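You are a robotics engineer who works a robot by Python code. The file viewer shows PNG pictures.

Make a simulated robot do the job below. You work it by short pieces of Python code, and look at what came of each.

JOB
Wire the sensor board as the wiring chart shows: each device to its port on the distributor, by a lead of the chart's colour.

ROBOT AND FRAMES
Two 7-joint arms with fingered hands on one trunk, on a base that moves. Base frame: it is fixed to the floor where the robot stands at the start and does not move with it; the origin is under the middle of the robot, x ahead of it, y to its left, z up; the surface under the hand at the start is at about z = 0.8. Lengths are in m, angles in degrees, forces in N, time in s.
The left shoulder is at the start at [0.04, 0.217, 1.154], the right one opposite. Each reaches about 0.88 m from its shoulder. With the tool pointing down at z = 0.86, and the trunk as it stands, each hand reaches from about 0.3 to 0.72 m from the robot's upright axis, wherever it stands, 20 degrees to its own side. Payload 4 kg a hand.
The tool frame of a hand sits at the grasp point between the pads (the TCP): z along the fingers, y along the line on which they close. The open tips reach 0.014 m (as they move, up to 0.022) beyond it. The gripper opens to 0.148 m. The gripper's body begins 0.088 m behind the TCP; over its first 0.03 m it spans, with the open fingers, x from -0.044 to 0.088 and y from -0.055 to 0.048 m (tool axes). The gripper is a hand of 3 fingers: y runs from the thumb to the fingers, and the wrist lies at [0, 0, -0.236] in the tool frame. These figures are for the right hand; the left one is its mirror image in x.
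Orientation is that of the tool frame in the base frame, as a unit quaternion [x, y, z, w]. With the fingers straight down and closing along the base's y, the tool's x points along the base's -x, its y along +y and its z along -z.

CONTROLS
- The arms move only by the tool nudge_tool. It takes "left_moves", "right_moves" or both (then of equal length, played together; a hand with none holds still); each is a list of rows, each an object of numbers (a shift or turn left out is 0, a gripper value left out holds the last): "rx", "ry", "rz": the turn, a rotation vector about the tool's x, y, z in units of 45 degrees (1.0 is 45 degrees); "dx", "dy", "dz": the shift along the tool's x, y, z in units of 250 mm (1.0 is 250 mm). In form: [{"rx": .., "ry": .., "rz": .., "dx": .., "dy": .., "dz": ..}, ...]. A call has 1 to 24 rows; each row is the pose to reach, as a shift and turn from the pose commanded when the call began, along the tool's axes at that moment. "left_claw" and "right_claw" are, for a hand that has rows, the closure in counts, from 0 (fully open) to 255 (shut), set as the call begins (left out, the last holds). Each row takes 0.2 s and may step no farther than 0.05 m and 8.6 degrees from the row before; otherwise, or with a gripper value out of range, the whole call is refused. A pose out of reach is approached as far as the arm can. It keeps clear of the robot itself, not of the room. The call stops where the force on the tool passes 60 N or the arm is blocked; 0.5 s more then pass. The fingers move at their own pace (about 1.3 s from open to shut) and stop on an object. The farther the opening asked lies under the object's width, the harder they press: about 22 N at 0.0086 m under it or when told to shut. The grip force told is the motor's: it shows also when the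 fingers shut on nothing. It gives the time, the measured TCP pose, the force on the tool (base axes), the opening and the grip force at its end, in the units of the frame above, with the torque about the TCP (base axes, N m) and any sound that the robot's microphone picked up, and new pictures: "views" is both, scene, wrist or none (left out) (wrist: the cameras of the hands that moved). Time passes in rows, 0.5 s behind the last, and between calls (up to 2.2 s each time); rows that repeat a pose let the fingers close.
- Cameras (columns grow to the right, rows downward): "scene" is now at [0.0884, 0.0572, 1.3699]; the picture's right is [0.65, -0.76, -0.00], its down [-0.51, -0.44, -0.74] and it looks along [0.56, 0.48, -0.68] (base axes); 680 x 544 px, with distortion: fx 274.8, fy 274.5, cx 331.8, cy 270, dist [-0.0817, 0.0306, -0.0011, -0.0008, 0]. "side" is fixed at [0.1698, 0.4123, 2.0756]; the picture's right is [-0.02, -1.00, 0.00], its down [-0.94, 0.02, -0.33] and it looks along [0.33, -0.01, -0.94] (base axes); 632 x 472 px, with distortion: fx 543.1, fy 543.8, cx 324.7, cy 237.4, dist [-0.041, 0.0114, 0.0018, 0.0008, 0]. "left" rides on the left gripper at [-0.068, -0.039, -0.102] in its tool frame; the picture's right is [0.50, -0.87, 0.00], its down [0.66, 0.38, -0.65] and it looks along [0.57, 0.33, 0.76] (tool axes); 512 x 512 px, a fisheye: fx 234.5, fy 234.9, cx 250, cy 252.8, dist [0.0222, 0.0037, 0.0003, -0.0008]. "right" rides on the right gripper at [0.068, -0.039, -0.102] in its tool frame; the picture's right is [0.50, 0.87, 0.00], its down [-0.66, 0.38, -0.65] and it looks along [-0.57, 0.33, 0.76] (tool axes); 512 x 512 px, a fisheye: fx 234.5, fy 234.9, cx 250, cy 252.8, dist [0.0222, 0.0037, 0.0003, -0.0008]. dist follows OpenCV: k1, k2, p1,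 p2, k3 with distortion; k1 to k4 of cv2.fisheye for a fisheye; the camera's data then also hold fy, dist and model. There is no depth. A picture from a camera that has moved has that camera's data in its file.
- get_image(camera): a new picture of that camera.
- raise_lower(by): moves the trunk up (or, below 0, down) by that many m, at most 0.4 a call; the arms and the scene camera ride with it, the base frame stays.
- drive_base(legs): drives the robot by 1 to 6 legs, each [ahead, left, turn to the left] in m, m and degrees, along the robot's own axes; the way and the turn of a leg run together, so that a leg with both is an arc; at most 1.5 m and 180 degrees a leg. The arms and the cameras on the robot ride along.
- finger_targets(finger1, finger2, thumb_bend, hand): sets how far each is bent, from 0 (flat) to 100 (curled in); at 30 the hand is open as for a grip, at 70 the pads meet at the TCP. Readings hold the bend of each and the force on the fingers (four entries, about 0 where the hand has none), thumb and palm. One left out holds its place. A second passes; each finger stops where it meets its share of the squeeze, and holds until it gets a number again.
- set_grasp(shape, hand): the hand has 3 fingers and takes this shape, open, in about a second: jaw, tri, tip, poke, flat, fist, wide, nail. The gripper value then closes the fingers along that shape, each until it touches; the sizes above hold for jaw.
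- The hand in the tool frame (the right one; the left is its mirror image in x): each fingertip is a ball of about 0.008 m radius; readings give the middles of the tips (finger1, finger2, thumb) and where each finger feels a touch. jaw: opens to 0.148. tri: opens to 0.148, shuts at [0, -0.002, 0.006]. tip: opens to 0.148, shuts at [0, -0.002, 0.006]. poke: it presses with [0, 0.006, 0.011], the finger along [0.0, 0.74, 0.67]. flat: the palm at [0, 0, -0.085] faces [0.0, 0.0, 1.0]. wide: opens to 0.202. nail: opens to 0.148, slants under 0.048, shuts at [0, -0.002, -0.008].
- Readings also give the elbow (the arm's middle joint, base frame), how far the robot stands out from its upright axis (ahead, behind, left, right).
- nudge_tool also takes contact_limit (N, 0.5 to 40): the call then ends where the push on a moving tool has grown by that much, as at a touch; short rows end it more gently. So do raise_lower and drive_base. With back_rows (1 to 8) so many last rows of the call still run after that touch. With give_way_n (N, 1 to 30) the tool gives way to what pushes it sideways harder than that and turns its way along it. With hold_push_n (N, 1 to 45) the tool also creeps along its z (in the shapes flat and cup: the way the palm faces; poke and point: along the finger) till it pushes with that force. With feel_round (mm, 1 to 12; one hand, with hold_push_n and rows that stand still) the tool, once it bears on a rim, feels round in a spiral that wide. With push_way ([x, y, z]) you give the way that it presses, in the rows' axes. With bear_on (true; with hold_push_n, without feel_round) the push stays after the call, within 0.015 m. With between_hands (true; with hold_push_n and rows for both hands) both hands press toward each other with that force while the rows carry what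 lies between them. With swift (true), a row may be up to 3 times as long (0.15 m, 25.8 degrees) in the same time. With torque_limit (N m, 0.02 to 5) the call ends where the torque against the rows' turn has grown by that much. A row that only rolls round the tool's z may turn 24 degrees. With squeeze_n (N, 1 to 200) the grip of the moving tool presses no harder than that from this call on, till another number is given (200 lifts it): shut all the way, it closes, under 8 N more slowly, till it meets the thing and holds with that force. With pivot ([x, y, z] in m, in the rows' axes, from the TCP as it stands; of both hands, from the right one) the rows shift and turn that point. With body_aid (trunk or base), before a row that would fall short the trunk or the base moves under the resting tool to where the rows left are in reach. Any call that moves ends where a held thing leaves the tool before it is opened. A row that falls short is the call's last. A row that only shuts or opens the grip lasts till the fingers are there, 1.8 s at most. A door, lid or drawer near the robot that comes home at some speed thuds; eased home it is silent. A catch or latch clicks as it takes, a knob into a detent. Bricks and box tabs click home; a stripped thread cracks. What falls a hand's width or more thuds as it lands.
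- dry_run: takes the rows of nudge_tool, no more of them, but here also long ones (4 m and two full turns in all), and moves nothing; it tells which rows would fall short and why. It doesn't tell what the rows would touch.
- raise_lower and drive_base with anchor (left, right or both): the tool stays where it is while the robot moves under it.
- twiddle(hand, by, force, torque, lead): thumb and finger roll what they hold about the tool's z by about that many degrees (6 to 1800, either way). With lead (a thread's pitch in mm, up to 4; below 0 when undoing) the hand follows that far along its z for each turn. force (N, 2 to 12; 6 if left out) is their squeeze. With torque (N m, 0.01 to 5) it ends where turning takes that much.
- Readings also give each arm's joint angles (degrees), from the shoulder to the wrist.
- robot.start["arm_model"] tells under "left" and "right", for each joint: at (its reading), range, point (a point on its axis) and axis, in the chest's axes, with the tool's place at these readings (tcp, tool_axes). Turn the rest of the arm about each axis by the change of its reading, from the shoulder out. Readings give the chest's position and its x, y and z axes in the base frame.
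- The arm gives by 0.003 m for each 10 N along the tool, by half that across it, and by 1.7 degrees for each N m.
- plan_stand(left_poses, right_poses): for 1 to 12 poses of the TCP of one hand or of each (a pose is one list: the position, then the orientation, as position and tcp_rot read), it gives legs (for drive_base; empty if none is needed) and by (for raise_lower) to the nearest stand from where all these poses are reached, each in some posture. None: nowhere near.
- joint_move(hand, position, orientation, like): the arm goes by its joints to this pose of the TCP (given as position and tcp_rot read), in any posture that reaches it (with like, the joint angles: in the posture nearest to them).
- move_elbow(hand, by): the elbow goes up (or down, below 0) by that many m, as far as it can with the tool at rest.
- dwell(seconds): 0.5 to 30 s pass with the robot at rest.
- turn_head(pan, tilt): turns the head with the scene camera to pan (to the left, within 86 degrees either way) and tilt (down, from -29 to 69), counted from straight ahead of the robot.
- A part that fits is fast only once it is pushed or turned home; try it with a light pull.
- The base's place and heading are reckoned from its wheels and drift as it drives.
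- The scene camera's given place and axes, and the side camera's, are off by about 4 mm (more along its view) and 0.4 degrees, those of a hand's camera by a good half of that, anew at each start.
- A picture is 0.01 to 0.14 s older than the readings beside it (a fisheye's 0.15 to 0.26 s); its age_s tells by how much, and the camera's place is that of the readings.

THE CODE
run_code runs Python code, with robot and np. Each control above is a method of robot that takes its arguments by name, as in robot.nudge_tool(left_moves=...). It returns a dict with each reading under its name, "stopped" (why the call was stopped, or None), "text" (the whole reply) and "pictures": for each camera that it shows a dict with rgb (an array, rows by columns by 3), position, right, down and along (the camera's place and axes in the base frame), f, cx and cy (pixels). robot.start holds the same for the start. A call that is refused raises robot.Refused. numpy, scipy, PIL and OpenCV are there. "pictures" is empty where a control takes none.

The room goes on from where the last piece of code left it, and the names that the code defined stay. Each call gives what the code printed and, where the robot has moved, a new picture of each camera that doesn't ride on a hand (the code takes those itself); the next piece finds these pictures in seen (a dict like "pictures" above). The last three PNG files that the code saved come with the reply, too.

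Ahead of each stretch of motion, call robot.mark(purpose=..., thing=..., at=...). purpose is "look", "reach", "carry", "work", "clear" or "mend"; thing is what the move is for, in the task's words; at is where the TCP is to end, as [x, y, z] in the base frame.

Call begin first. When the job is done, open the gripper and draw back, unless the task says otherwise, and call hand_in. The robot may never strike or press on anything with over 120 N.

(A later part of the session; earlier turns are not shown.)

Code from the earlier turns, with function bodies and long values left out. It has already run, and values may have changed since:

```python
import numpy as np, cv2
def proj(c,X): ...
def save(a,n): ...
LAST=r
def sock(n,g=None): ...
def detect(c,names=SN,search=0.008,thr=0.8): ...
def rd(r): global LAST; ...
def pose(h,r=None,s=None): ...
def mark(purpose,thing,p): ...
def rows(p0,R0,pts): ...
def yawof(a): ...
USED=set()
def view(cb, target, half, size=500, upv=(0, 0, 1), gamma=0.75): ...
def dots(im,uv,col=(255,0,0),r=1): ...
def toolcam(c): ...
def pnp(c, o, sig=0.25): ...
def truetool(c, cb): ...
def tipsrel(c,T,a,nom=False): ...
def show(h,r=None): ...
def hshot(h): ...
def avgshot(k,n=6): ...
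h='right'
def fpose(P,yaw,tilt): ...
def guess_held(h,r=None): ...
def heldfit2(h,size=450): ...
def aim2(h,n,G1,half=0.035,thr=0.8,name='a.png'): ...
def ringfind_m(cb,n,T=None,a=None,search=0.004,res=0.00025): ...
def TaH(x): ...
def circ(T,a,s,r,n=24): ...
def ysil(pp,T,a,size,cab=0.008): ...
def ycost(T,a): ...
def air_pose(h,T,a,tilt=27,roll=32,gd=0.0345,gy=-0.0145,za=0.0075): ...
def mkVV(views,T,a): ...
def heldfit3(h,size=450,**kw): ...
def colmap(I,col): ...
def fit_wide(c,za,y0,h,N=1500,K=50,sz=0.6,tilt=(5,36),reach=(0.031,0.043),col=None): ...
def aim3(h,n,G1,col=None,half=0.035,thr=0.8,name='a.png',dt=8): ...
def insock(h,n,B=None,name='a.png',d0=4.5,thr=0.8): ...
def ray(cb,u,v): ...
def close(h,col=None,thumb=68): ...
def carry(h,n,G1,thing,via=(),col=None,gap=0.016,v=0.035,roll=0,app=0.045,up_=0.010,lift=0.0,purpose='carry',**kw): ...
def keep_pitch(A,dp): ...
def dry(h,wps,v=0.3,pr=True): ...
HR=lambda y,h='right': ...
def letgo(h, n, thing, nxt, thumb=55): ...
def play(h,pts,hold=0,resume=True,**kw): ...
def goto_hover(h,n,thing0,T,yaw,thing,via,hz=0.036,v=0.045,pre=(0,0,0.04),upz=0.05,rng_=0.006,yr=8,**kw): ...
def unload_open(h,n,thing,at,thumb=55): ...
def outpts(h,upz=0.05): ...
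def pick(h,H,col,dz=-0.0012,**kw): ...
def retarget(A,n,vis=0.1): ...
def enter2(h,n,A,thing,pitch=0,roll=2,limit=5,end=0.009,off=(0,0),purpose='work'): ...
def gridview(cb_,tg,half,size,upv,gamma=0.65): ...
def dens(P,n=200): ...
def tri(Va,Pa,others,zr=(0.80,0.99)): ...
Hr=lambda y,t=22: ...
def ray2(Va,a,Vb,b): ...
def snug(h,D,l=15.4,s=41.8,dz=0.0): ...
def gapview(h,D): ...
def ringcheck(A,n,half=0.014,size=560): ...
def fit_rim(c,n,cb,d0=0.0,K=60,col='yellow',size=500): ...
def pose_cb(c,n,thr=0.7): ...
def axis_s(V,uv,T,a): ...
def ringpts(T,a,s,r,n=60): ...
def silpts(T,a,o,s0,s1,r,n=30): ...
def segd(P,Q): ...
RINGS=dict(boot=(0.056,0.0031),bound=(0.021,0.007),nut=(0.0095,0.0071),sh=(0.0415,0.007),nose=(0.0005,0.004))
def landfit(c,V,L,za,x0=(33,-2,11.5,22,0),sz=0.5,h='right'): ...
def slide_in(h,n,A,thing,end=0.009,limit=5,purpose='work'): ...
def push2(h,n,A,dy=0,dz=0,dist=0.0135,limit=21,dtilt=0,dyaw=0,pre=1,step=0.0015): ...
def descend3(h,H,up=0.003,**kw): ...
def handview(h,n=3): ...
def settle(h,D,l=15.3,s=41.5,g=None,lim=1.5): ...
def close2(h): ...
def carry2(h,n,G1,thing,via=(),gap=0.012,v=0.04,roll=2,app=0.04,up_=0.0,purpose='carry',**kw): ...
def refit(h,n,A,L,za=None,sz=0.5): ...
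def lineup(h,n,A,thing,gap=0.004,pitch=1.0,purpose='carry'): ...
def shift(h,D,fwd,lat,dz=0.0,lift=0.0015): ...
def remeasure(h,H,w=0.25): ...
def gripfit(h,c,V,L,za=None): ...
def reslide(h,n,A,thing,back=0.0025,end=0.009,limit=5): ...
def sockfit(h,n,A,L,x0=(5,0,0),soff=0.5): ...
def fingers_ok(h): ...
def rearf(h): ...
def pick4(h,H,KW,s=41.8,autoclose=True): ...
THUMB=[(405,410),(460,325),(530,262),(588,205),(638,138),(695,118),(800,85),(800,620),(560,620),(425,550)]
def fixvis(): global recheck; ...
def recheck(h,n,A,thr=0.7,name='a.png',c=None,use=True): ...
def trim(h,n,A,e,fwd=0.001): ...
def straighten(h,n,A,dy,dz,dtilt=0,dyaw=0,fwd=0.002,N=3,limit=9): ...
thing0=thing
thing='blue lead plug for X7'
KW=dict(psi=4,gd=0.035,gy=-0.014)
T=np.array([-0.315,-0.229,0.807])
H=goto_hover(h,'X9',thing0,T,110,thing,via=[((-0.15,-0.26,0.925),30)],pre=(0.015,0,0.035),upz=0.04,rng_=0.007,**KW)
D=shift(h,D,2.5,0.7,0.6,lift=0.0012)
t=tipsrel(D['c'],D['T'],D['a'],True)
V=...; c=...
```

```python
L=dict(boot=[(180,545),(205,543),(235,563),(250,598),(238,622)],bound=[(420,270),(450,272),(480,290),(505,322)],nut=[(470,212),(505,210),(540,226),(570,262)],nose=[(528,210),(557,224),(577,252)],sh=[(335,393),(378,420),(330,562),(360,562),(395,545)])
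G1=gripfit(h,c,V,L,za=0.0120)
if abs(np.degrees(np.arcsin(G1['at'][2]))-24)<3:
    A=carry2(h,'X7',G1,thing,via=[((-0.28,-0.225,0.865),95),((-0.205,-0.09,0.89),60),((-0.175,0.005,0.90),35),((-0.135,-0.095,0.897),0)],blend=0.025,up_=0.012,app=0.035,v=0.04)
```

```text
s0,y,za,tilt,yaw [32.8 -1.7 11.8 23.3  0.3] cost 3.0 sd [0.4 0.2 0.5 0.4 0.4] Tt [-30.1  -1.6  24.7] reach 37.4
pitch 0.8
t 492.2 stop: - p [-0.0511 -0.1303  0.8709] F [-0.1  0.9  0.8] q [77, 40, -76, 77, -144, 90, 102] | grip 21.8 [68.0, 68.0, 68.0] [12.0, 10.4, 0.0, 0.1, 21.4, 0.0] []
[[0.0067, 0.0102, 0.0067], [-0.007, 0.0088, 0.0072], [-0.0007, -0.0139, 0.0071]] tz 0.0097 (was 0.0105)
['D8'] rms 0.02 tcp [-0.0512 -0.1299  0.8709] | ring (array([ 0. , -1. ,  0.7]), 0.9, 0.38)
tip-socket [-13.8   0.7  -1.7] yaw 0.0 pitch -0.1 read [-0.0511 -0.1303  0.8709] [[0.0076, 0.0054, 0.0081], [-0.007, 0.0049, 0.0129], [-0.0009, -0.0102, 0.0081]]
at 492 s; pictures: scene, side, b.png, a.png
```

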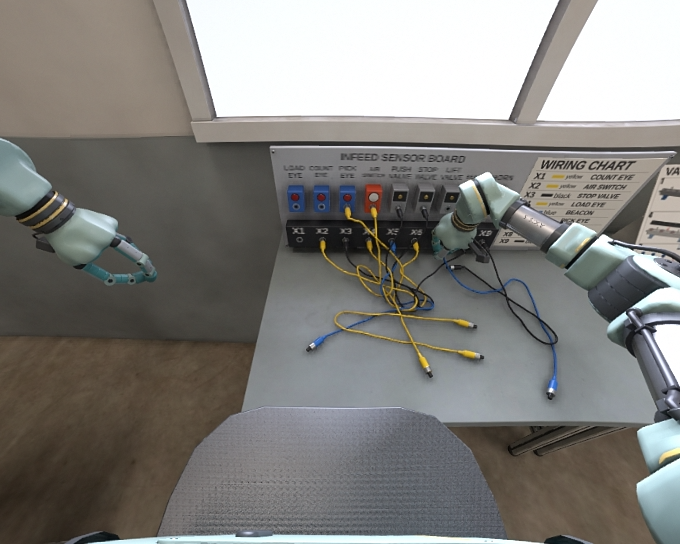

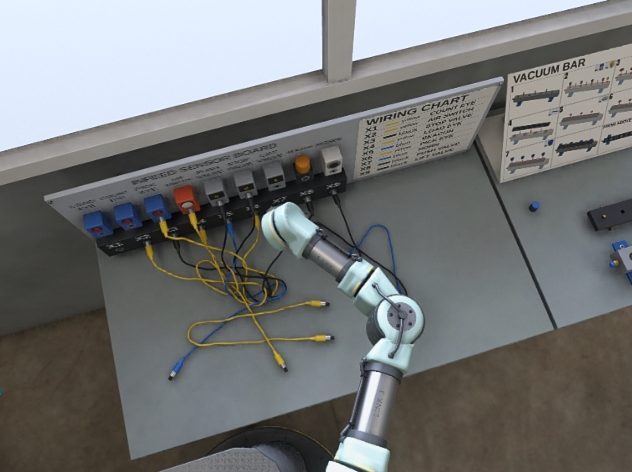

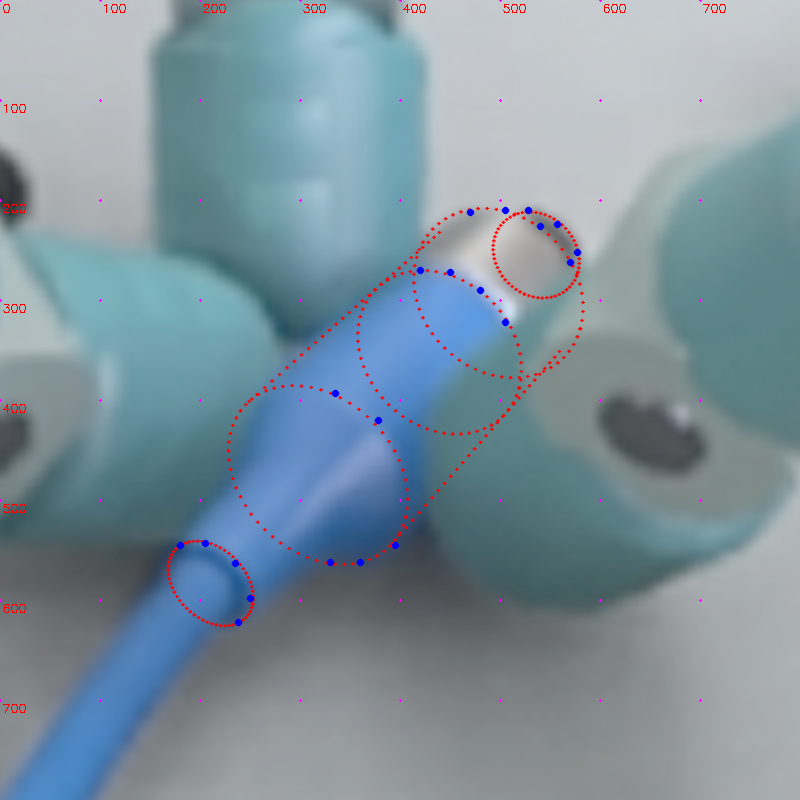

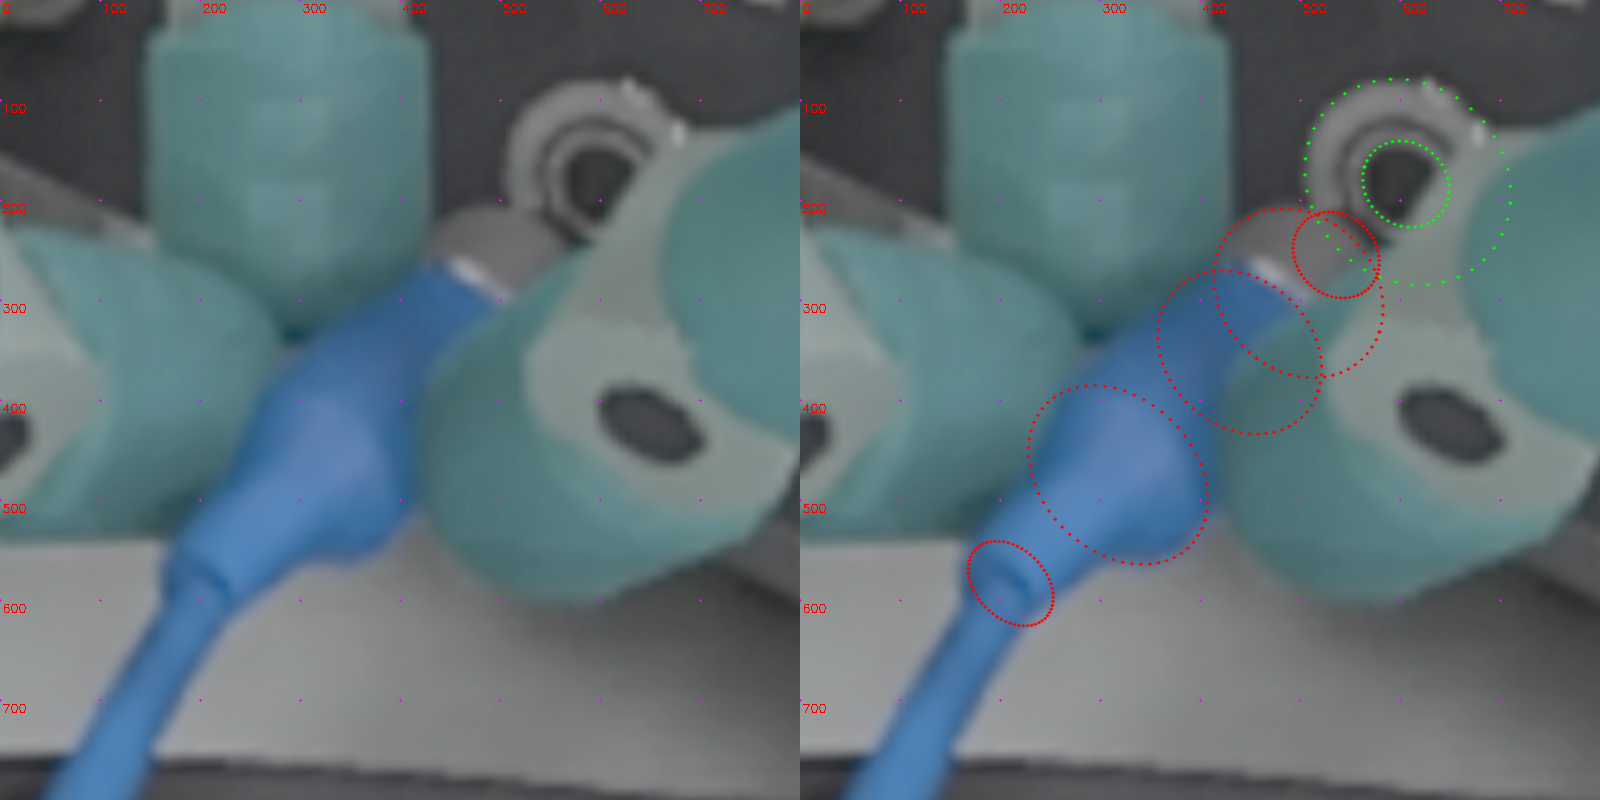

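```python
A=recheck(h,'X7',G1)
L=dict(boot=[(161,580),(168,555),(190,547),(220,567),(235,600)],bound=[(420,266),(445,266),(475,284),(500,305)],nut=[(470,208),(505,208),(540,224),(563,247)],nose=[(535,211),(560,223),(577,245)],sh=[(320,562),(350,563),(390,545),(412,510)])
A1=refit(h,'X7',A,L,za=0.0116)
tl=np.degrees(np.arcsin(A1['at'][2]))
if 18<tl<26: A2=lineup(h,'X7',A1,thing,gap=0.0045,pitch=min(1.5,max(0.3,23.5-tl)))
```

```text
['D8'] rms 0.02 tcp [-0.0512 -0.1299  0.8709] | ring (array([ 0. , -1. ,  0.7]), 0.9, 0.38)
tip-socket [-13.8   0.7  -1.7] yaw 0.0 pitch -0.1 read [-0.0511 -0.1303  0.8709] [[0.0076, 0.0054, 0.0081], [-0.007, 0.0049, 0.0129], [-0.0009, -0.0102, 0.0081]]
s0,y,za,tilt,yaw [32.1 -1.9 11.3 22.4 -0.3] cost 11.2 sd [0.4 0.2 0.4 0.4 0.4] Tt [-29.7  -2.   23.5] reach 36.4
tip-socket [-14.7   0.3  -0.7] yaw -0.5 pitch 0.8
move [10.1 -0.6  0.5] turn 0.6 tilt 23.6
t 493.1 stop: - p [-0.0398 -0.1294  0.8718] F [-0.1 -0.2 -0.2] q [77, 38, -76, 74, -143, 88, 100] | grip 22.3 [68.0, 68.0, 68.0] [12.1, 10.5, 0.1, 0.0, 21.5, 0.0] []
['D8'] rms 0.03 tcp [-0.0388 -0.1299  0.8712] | ring (array([ 0. , -2. ,  2.2]), 0.82, 0.25)
  ring not used
tip-socket [-2.2 -0.3  0.5] yaw 0.0 pitch 1.1 read [-0.0398 -0.1294  0.8718] [[0.0069, 0.0046, 0.0077], [-0.0066, 0.0047, 0.0129], [0.0006, -0.0098, 0.0089]]
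at 493 s; pictures: scene, side, b.png, a.png
```

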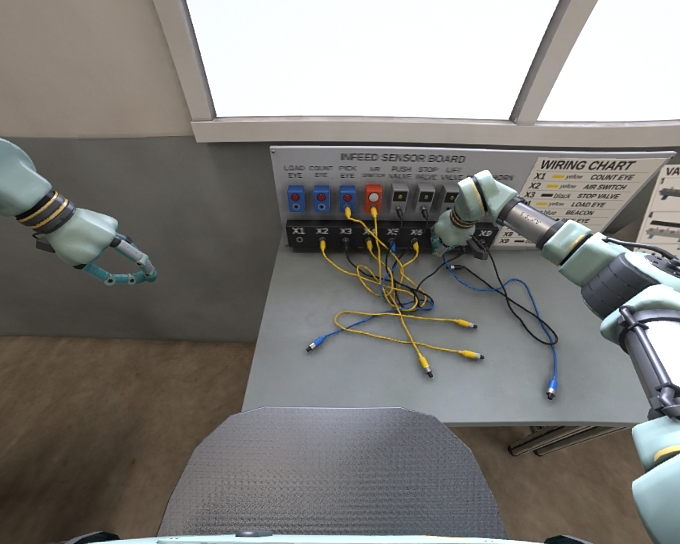

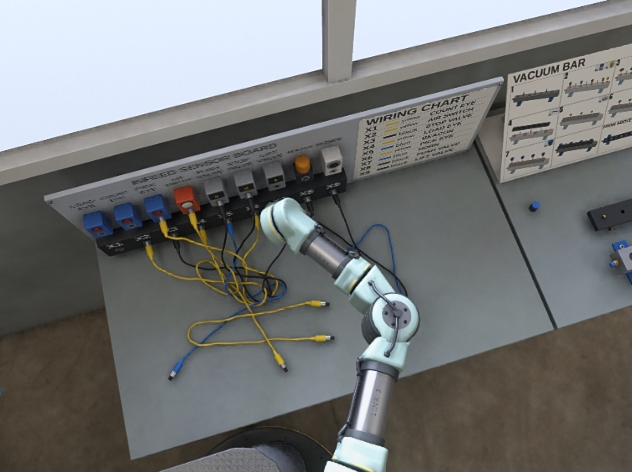

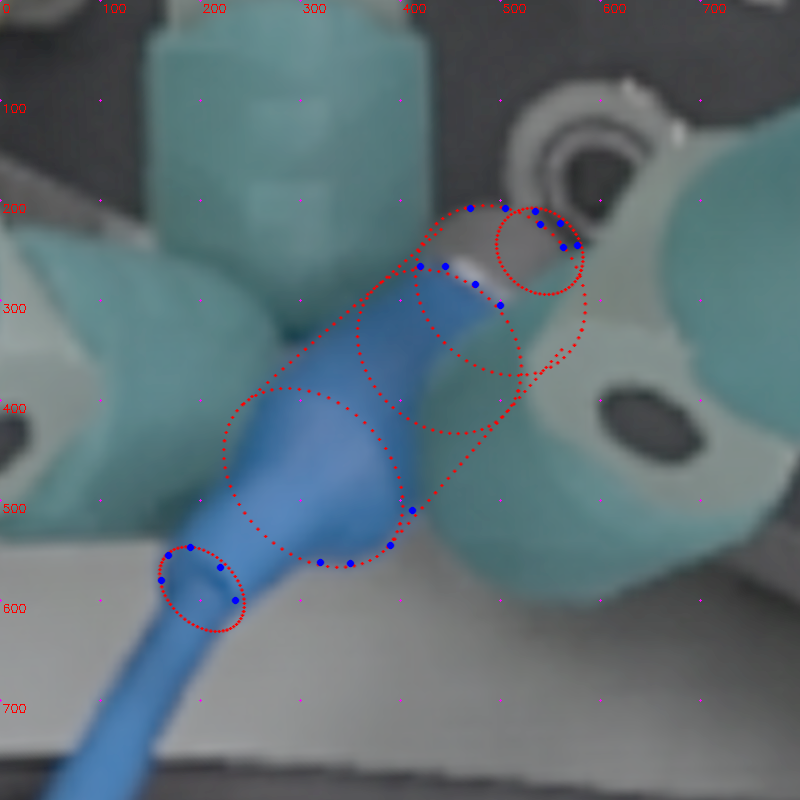

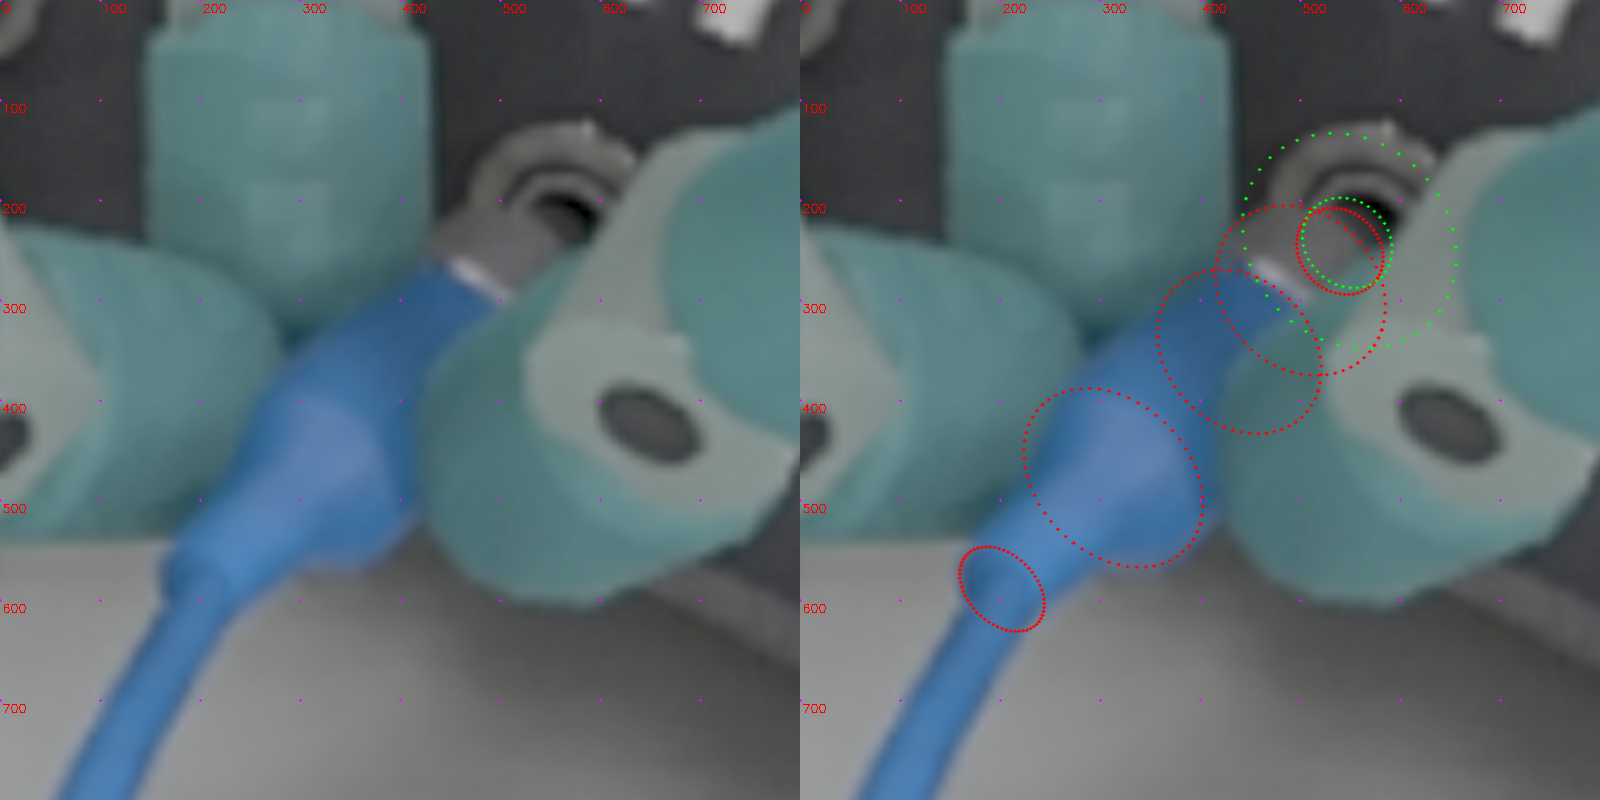

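```python
_detect=detect
def recheck(h,n,A,thr=0.7,name='a.png',c=None,use=True):
    if c is None: c=hshot(h); c=dict(c,rgb=avgshot(h,4)['rgb'])
    sx=1 if h=='right' else -1
    o={k:f for k,f in detect(c,search=0.005,thr=thr).items() if k not in USED and k!=n}
    if len(o)<2: o={}
    cb,d,rms=pnp(c,o)
    if len(o)<2:
        sh=0.5*(pose(h,c['r'])[0]-toolcam(c)[0]); cb=dict(cb,position=cb['position']+[sh[0],0,0])
    p,R=truetool(c,cb); mk=lambda cb,p,R:gridview(cb,p+R@[-0.004*sx,-0.002,0.014],0.03,800,-R[:,2],gamma=0.55); V=mk(cb,p,R)
    poly=proj(cb,np.array([o_+0.15*d_ for o_,d_ in [V[2](u if sx>0 else 800-u,v) for u,v in THUMB]]))
    f=ringfind_p(cb,n,p+R@A['Tt'],R@A['at'],poly=poly); print(list(o),'rms %.2f'%rms,'tcp',p,'| ring',None if f is None else (np.round(f['d']*1000,1),round(f['sc'],2),round(f['vis'],2)))
    if use and f is not None and f['sc']>0.78 and f['vis']>0.12:
        w=1.0 if len(o)<3 else 0.6; cb=dict(cb,position=cb['position']-w*f['d']); p,R=truetool(c,cb); V=mk(cb,p,R)
    else: print('  ring not used')
    T,a=p+R@A['Tt'],R@A['at']
    print('tip-socket',np.round((T-sock(n))*1000,1),'yaw %.1f pitch %.1f'%(yawof(a),np.degrees(np.arcsin(a[2]))),'read',pose(h)[0],LAST.get(h+'_touch'))
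    im=V[0].copy(); an=np.linspace(0,6.28,40)
    for v in RINGS.values(): dots(im,V[1](ringpts(T,a,*v)))
    for r_ in (0.010,0.0042): dots(im,V[1](sock(n)+r_*np.c_[0*an,np.cos(an),np.sin(an)]),(0,255,0))
    save(np.hstack([V[0],im]),name); return dict(A,c=c,cb=cb,p=p,R=R,T=T,a=a)
A2=recheck(h,'X7',A1,name='b.png'); e=(A2['T']-sock('X7'))*1000
if 0.5<e[1]<2.5 and -2.5<e[2]<0: A3=trim(h,'X7',A2,e[1:],fwd=0.0005)
```

```text
[] rms 0.00 tcp [-0.0397 -0.1303  0.873 ] | ring (array([ 0. , -2.1,  3.5]), 0.82, 0.25)
tip-socket [-3.1  1.4 -1.2] yaw 0.0 pitch 1.1 read [-0.0398 -0.1294  0.8718] [[0.0069, 0.0046, 0.0077], [-0.0066, 0.0047, 0.0129], [0.0006, -0.0098, 0.0089]]
t 494.2 stop: - p [-0.0377 -0.1309  0.871 ] F [-0.5 -0.2 -0.5] q [77, 38, -76, 74, -143, 88, 100] | grip 21.9 [68.0, 68.0, 68.0] [12.2, 10.5, 0.0, 0.1, 21.6, 0.0] []
[] rms 0.00 tcp [-0.0382 -0.1321  0.8724] | ring (array([ 0. , -2.5, -0. ]), 0.93, 0.17)
tip-socket [-1.6  0.   1.8] yaw 0.1 pitch 1.4 read [-0.0377 -0.1309  0.871 ] [[0.007, 0.0049, 0.0073], [-0.0067, 0.005, 0.0132], [0.0002, -0.0112, 0.0084]]
at 494 s; pictures: scene, side, b.png, a.png
```

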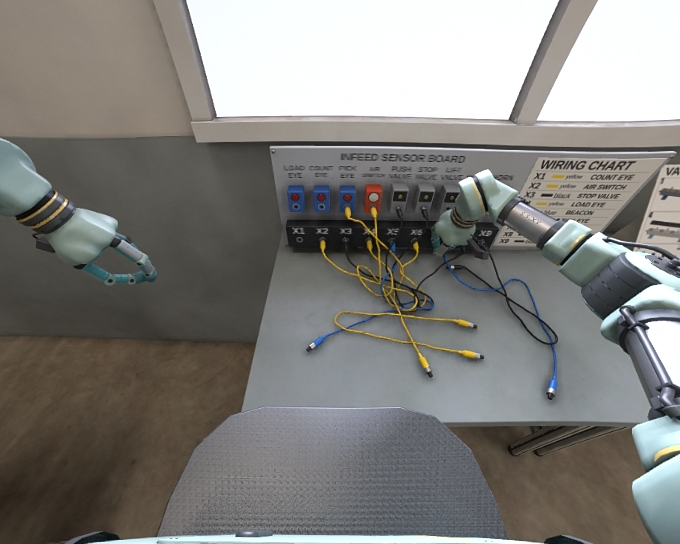

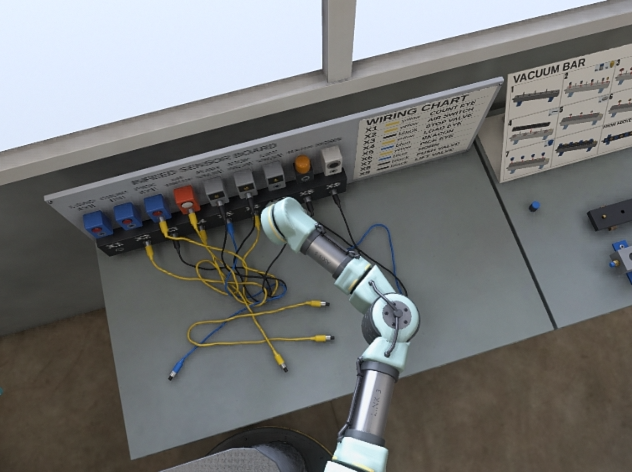

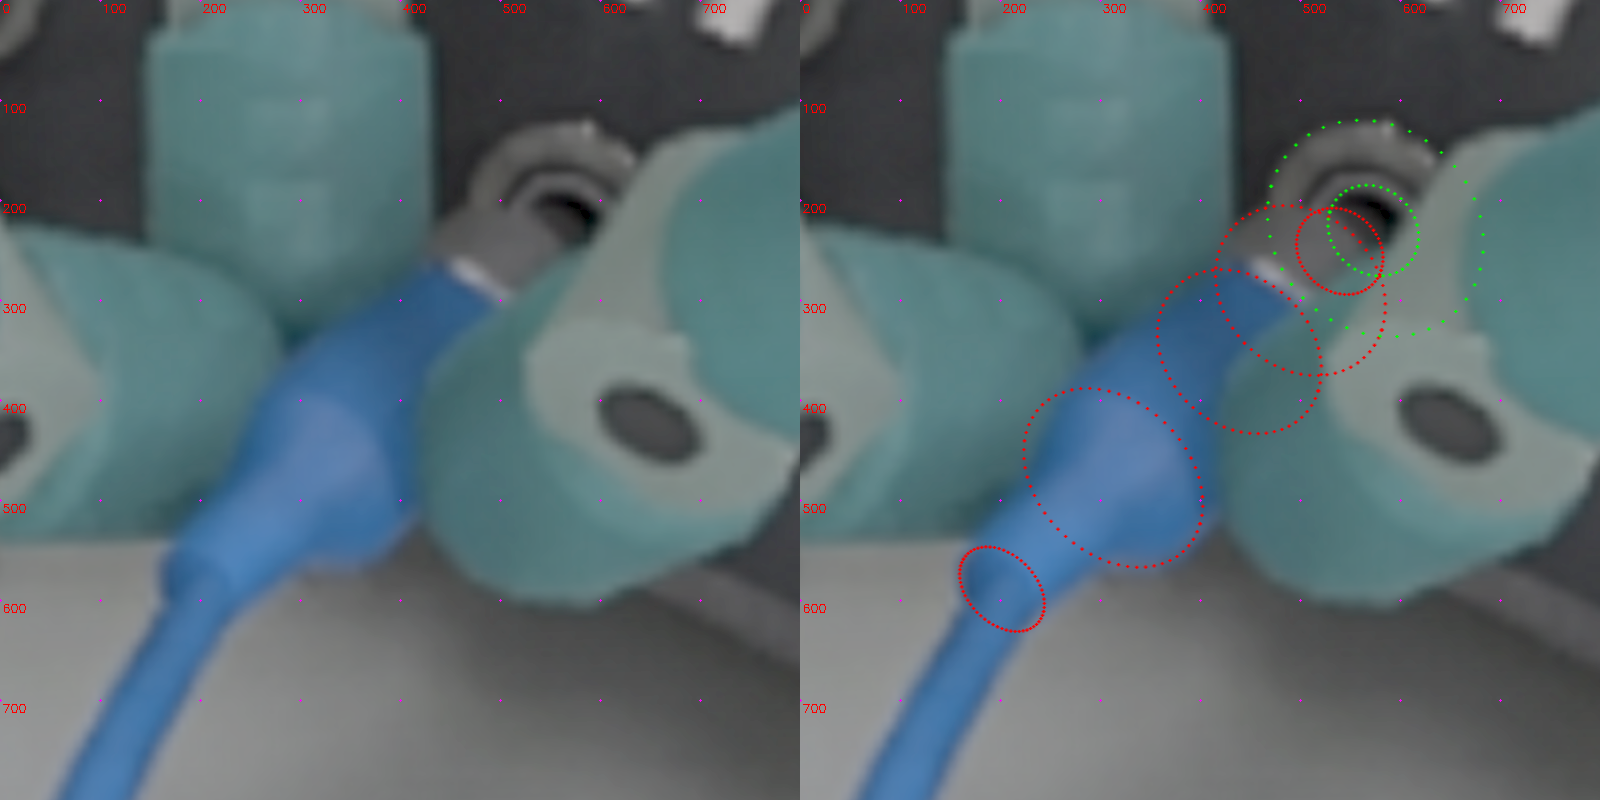

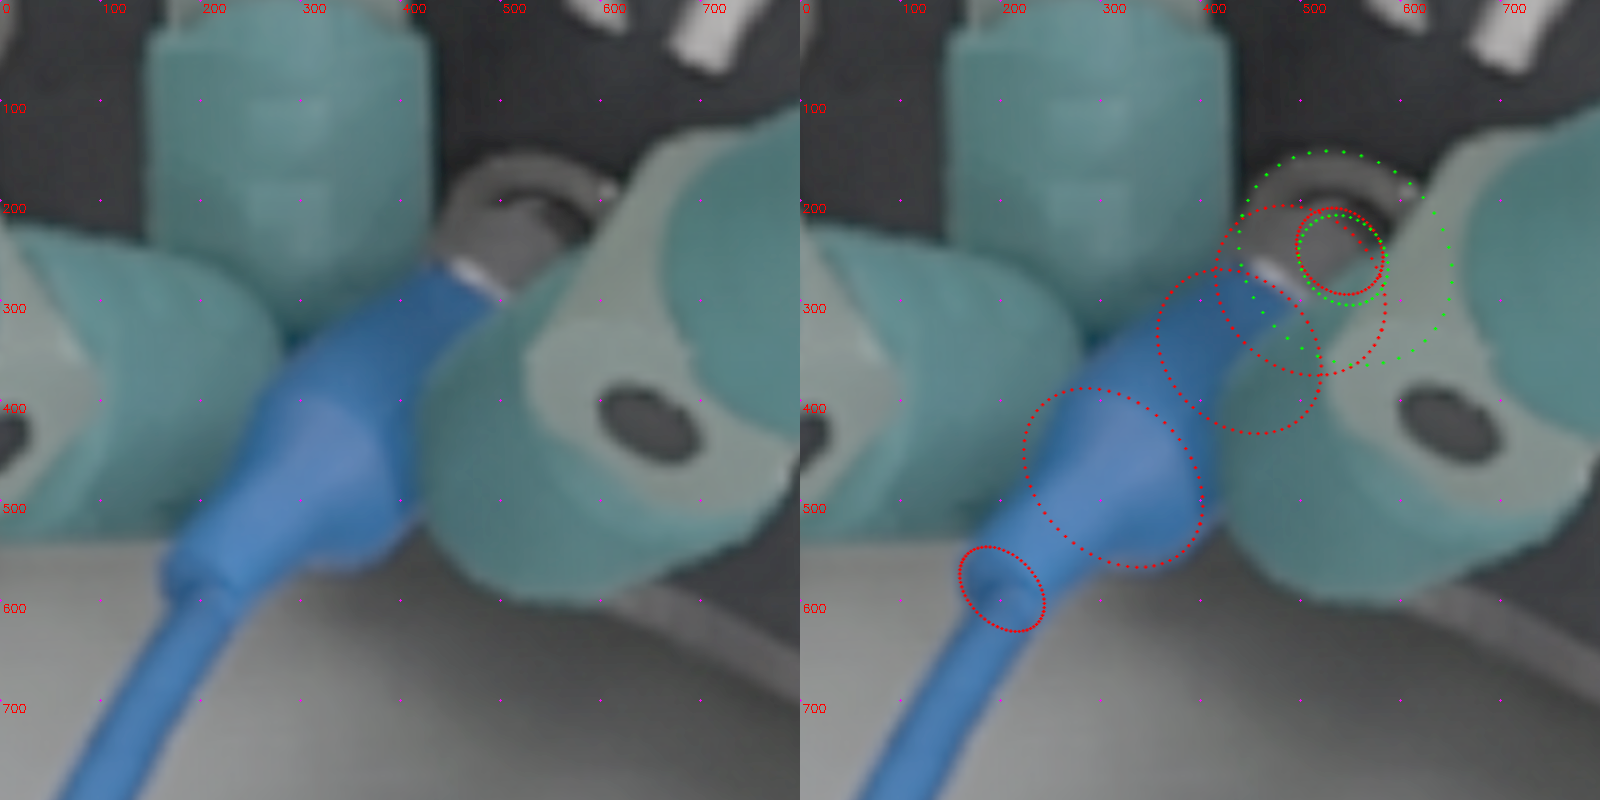

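```python
def slide2(h,n,A,e,thing,end=0.0095,limit=5):
    # e: present tip offset (x,y,z) in mm; the sideways part is taken out before the nose reaches the face
    p0,R0=pose(h); e=np.array(e)*0.001; ds=np.arange(min(e[0]+0.0012,-0.002),end+1e-4,0.0012)
    pts=[(p0+[d-e[0],-e[1],-e[2]],R0) for d in ds]; mark('work',thing,pts[-1][0])
    rd(robot.nudge_tool(**{h+'_moves':rows(p0,R0,pts)},contact_limit=limit)); show(h); print(LAST['stopped'],LAST[h+'_fingertips'])
    return recheck(h,n,A)
A4=slide2(h,'X7',A3,(-1.8,-0.2,1.4),thing)
```

```text
t 496.3 stop: stopped in row 8 (right hand): the force on the tool changed by as much as  p [-0.0335 -0.1317  0.8712] F [-3.   0.1 -0.4] q [77, 38, -76, 72, -143, 88, 99] | grip 22.2 [67.0, 68.0, 68.0] [12.0, 11.1, 0.0, 0.0, 22.1, 0.0] []
stopped in row 8 (right hand): the force on the tool changed by as much as was asked; the commanded pose now lies on the row's line, as far along as the tool got [[0.0067, 0.0102, 0.0067], [-0.007, 0.0088, 0.0072], [0.0002, -0.0152, 0.0058]]
[] rms 0.00 tcp [-0.0342 -0.1307  0.8704] | ring (array([ 0. , -0. , -0.3]), 0.91, 0.16)
tip-socket [ 2.4 -1.  -0. ] yaw 0.1 pitch 1.1 read [-0.0335 -0.1317  0.8712] [[0.0074, 0.0052, 0.008], [-0.0071, 0.0045, 0.0129], [0.0003, -0.0092, 0.0072]]
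at 496 s; pictures: scene, side, a.png
```

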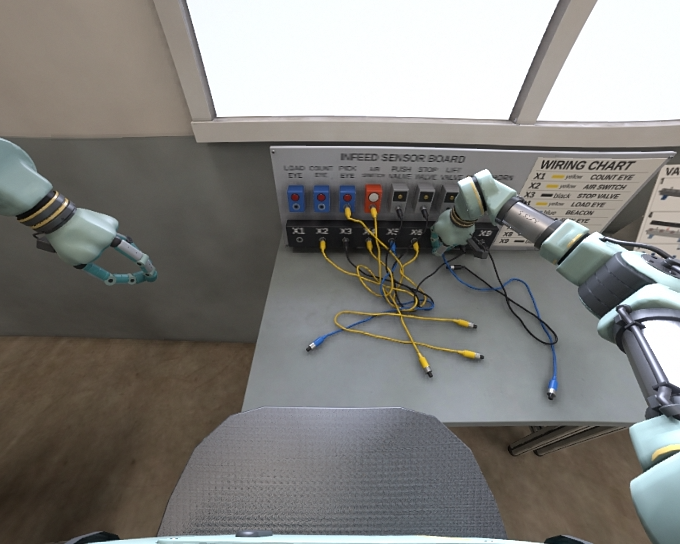

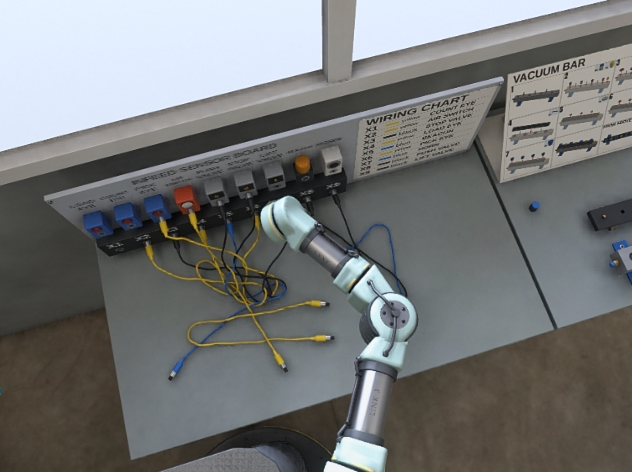

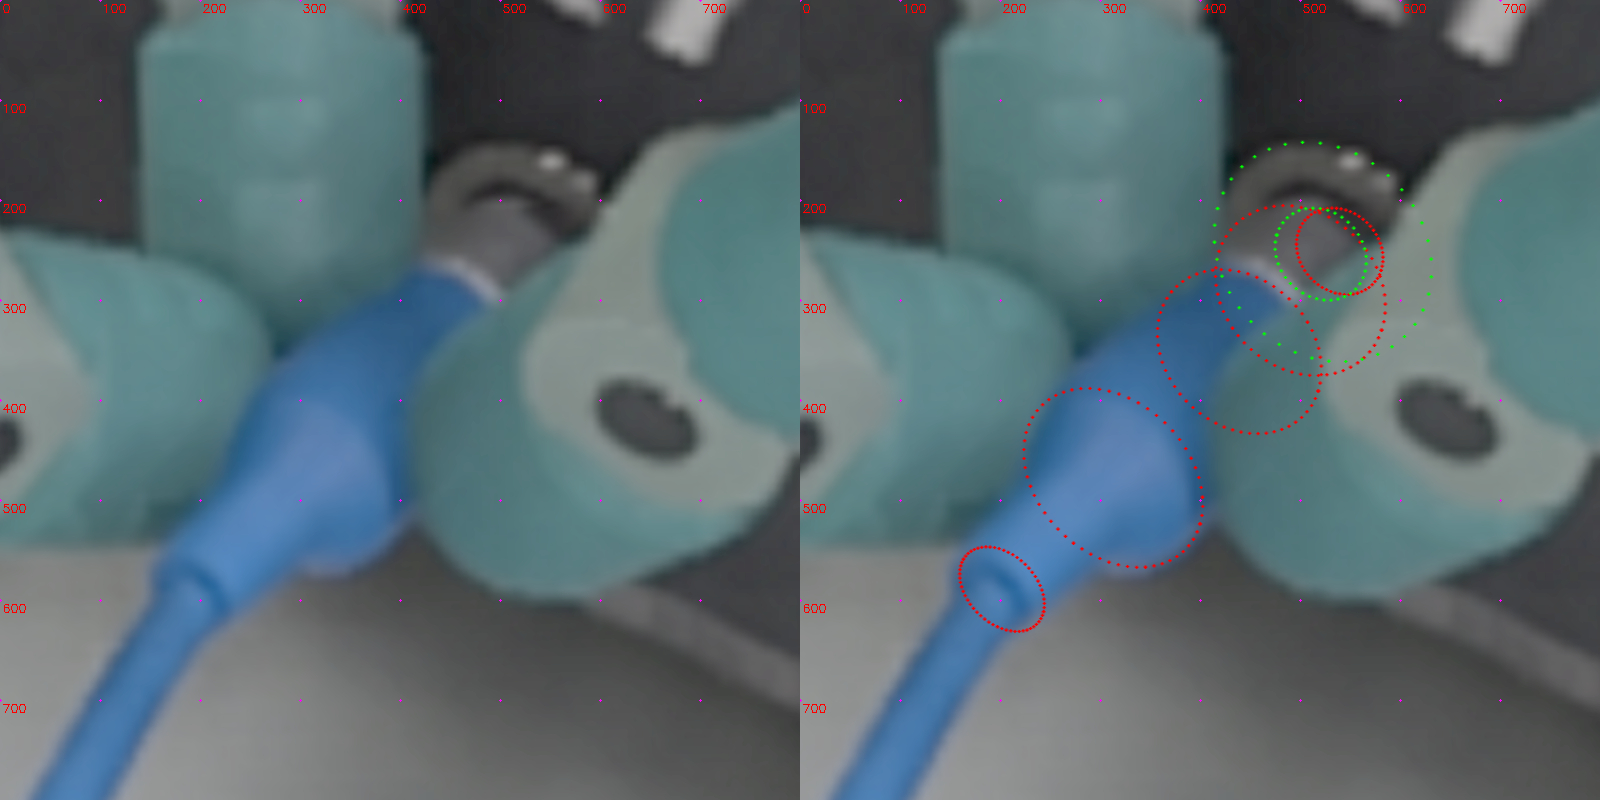

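```python
A4['T']=sock('X7')+np.array([0.002,-0.0008,0.0])
A5=reslide(h,'X7',A4,thing,back=0.0015,limit=7,end=0.0095)
```

```text
t 498.6 stop: stopped in row 9 (right hand): the force on the tool changed by as much as  p [-0.0353 -0.1301  0.8712] F [-3.8 -0.1  0.6] q [77, 37, -76, 72, -142, 89, 99] | grip 22.4 [67.0, 68.0, 68.0] [12.0, 10.9, 0.0, 0.0, 22.2, 0.0] []
stopped in row 9 (right hand): the force on the tool changed by as much as was asked; the commanded pose now lies on the row's line, as far along as the tool got
[] rms 0.00 tcp [-0.0349 -0.1299  0.8714] | ring (array([ 0. , -0.3,  0.1]), 0.89, 0.18)
tip-socket [ 1.6 -0.2  0.4] yaw -0.1 pitch 0.8 read [-0.0353 -0.1301  0.8712] [[0.0075, 0.0058, 0.0078], [-0.0067, 0.005, 0.0124], [-0.0001, -0.009, 0.0072]]
at 499 s; pictures: scene, side, a.png
```

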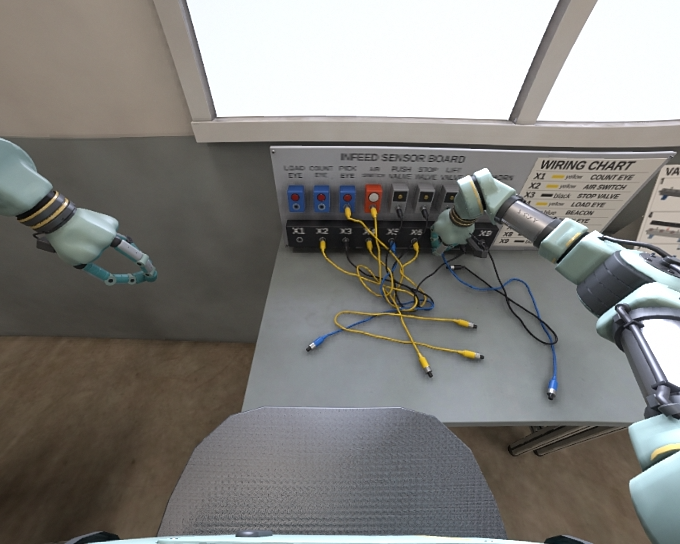

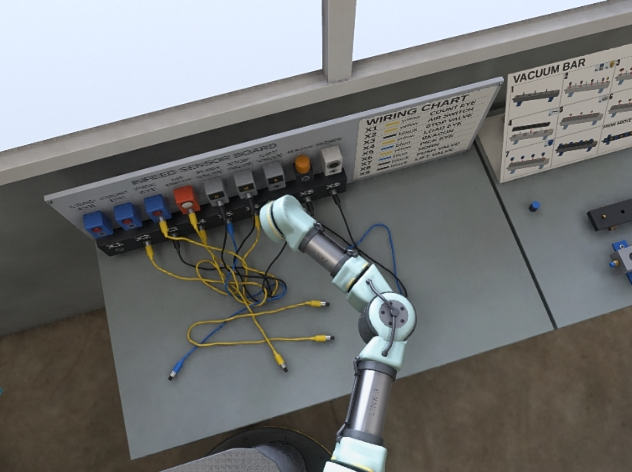

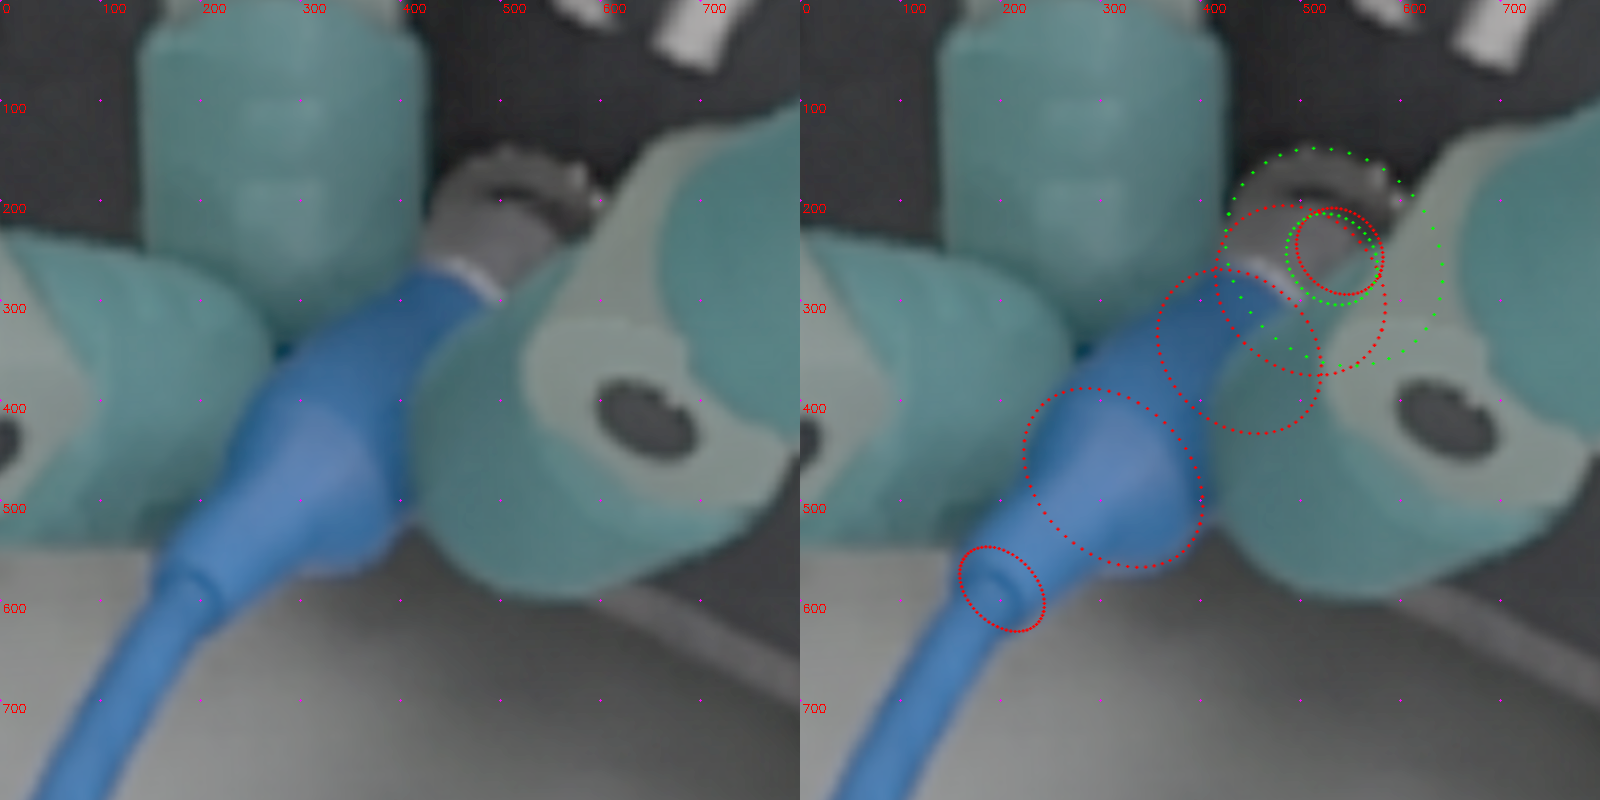

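```python
ca=avgshot(h,12); an=np.linspace(0,6.28,50); ims=[]
def zoomring(cb,n,half=0.013,size=520,lo=25,hi=150):
    im,pp=view(cb,sock(n),half,size,gamma=1); g=np.clip((im.astype(float).mean(2)-lo)/(hi-lo),0,1)**0.7*255; im=np.repeat(g[...,None],3,2).astype(np.uint8); im2=im.copy()
    for r_ in (0.010,0.0068,0.0052,0.0042): dots(im2,pp(sock(n)+r_*np.c_[0*an,np.cos(an),np.sin(an)]),(0,255,0))
    return np.vstack([im,im2])
save(np.hstack([zoomring(A['cb'],'X7',hi=110,lo=5),zoomring(A2['cb'],'X7',hi=110,lo=5),zoomring(dict(A5['cb'],rgb=ca['rgb']),'X7',hi=80,lo=5)]),'a.png')
```

```text
at 499 s; pictures: a.png
```

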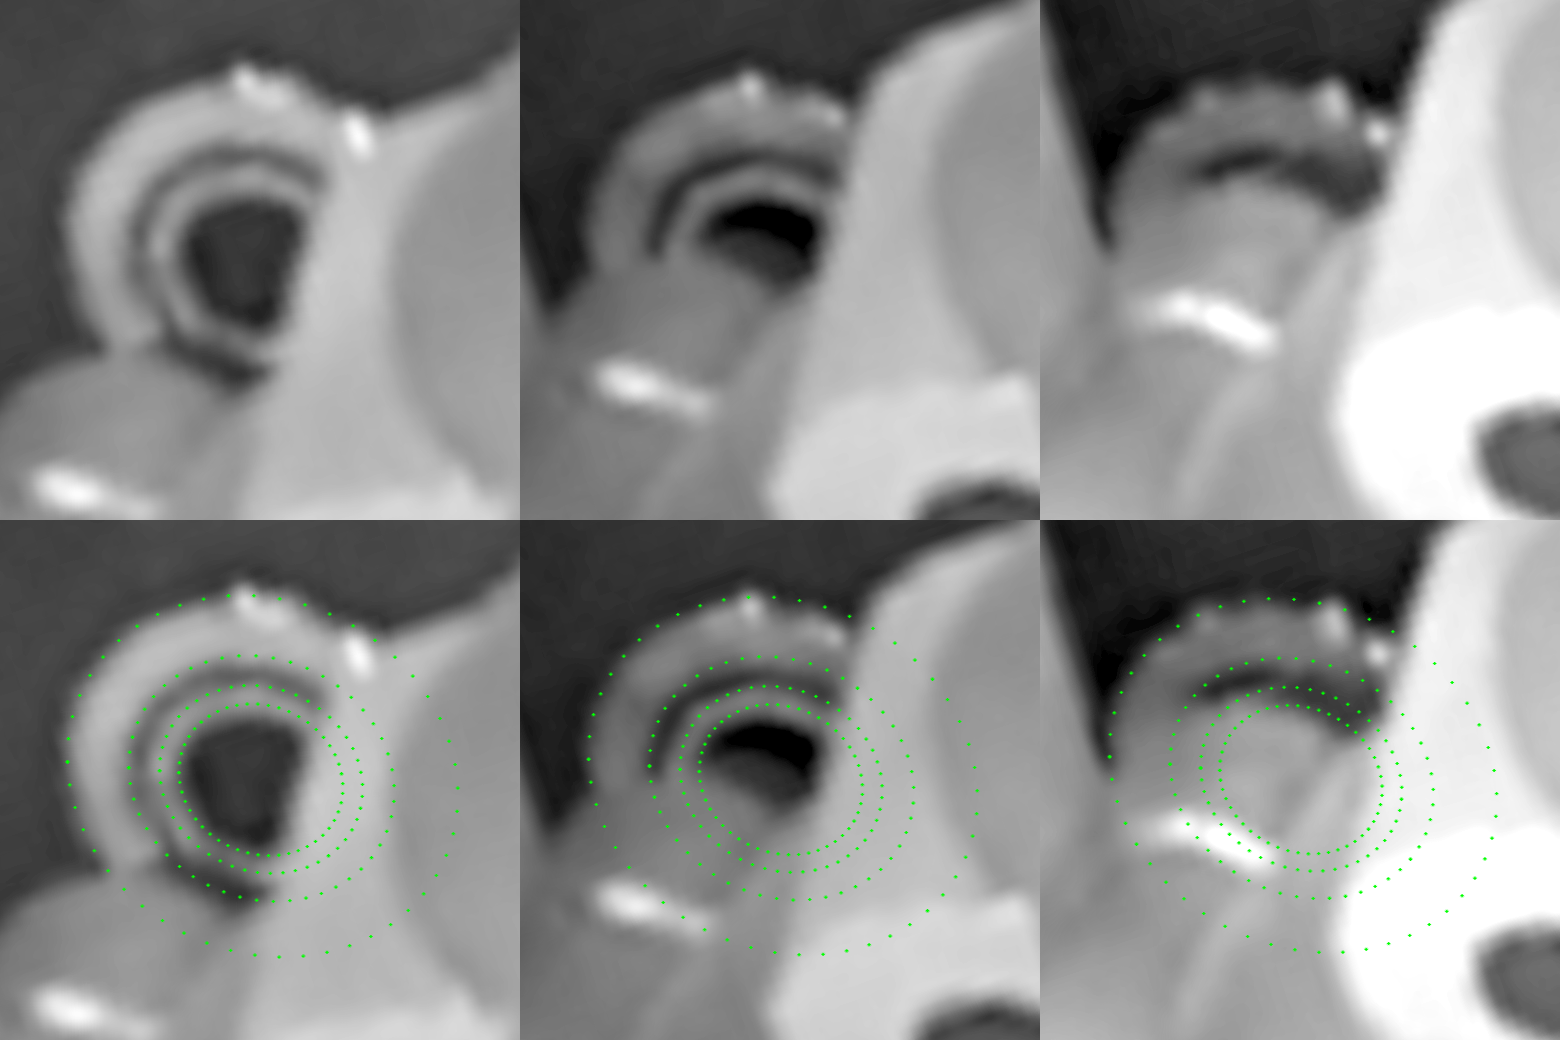

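```python
A5['T']=sock('X7')+np.array([0.001,-0.0011,0.0013])
A6=reslide(h,'X7',A5,thing,back=0.0025,limit=7,end=0.009)
```

```text
t 501.3 stop: stopped in row 10 (right hand): the force on the tool changed by as much as p [-0.0294 -0.1297  0.8718] F [-3.   0.1 -0.8] q [77, 36, -76, 70, -142, 88, 98] | grip 21.4 [67.0, 68.0, 67.0] [11.6, 10.0, 0.0, 0.0, 21.3, 0.0] []
stopped in row 10 (right hand): the force on the tool changed by as much as was asked; the commanded pose now lies on the row's line, as far along as the tool got
[] rms 0.00 tcp [-0.0299 -0.1299  0.8719] | ring (array([ 0. , -2.4,  0.6]), 0.79, 0.11)
  ring not used
tip-socket [ 6.6 -0.5  0.9] yaw -0.2 pitch 0.8 read [-0.0294 -0.1297  0.8718] [[0.0081, 0.006, 0.0078], [-0.0067, 0.005, 0.0145], [0.0014, -0.0092, 0.0091]]
at 501 s; pictures: scene, side, a.png
```

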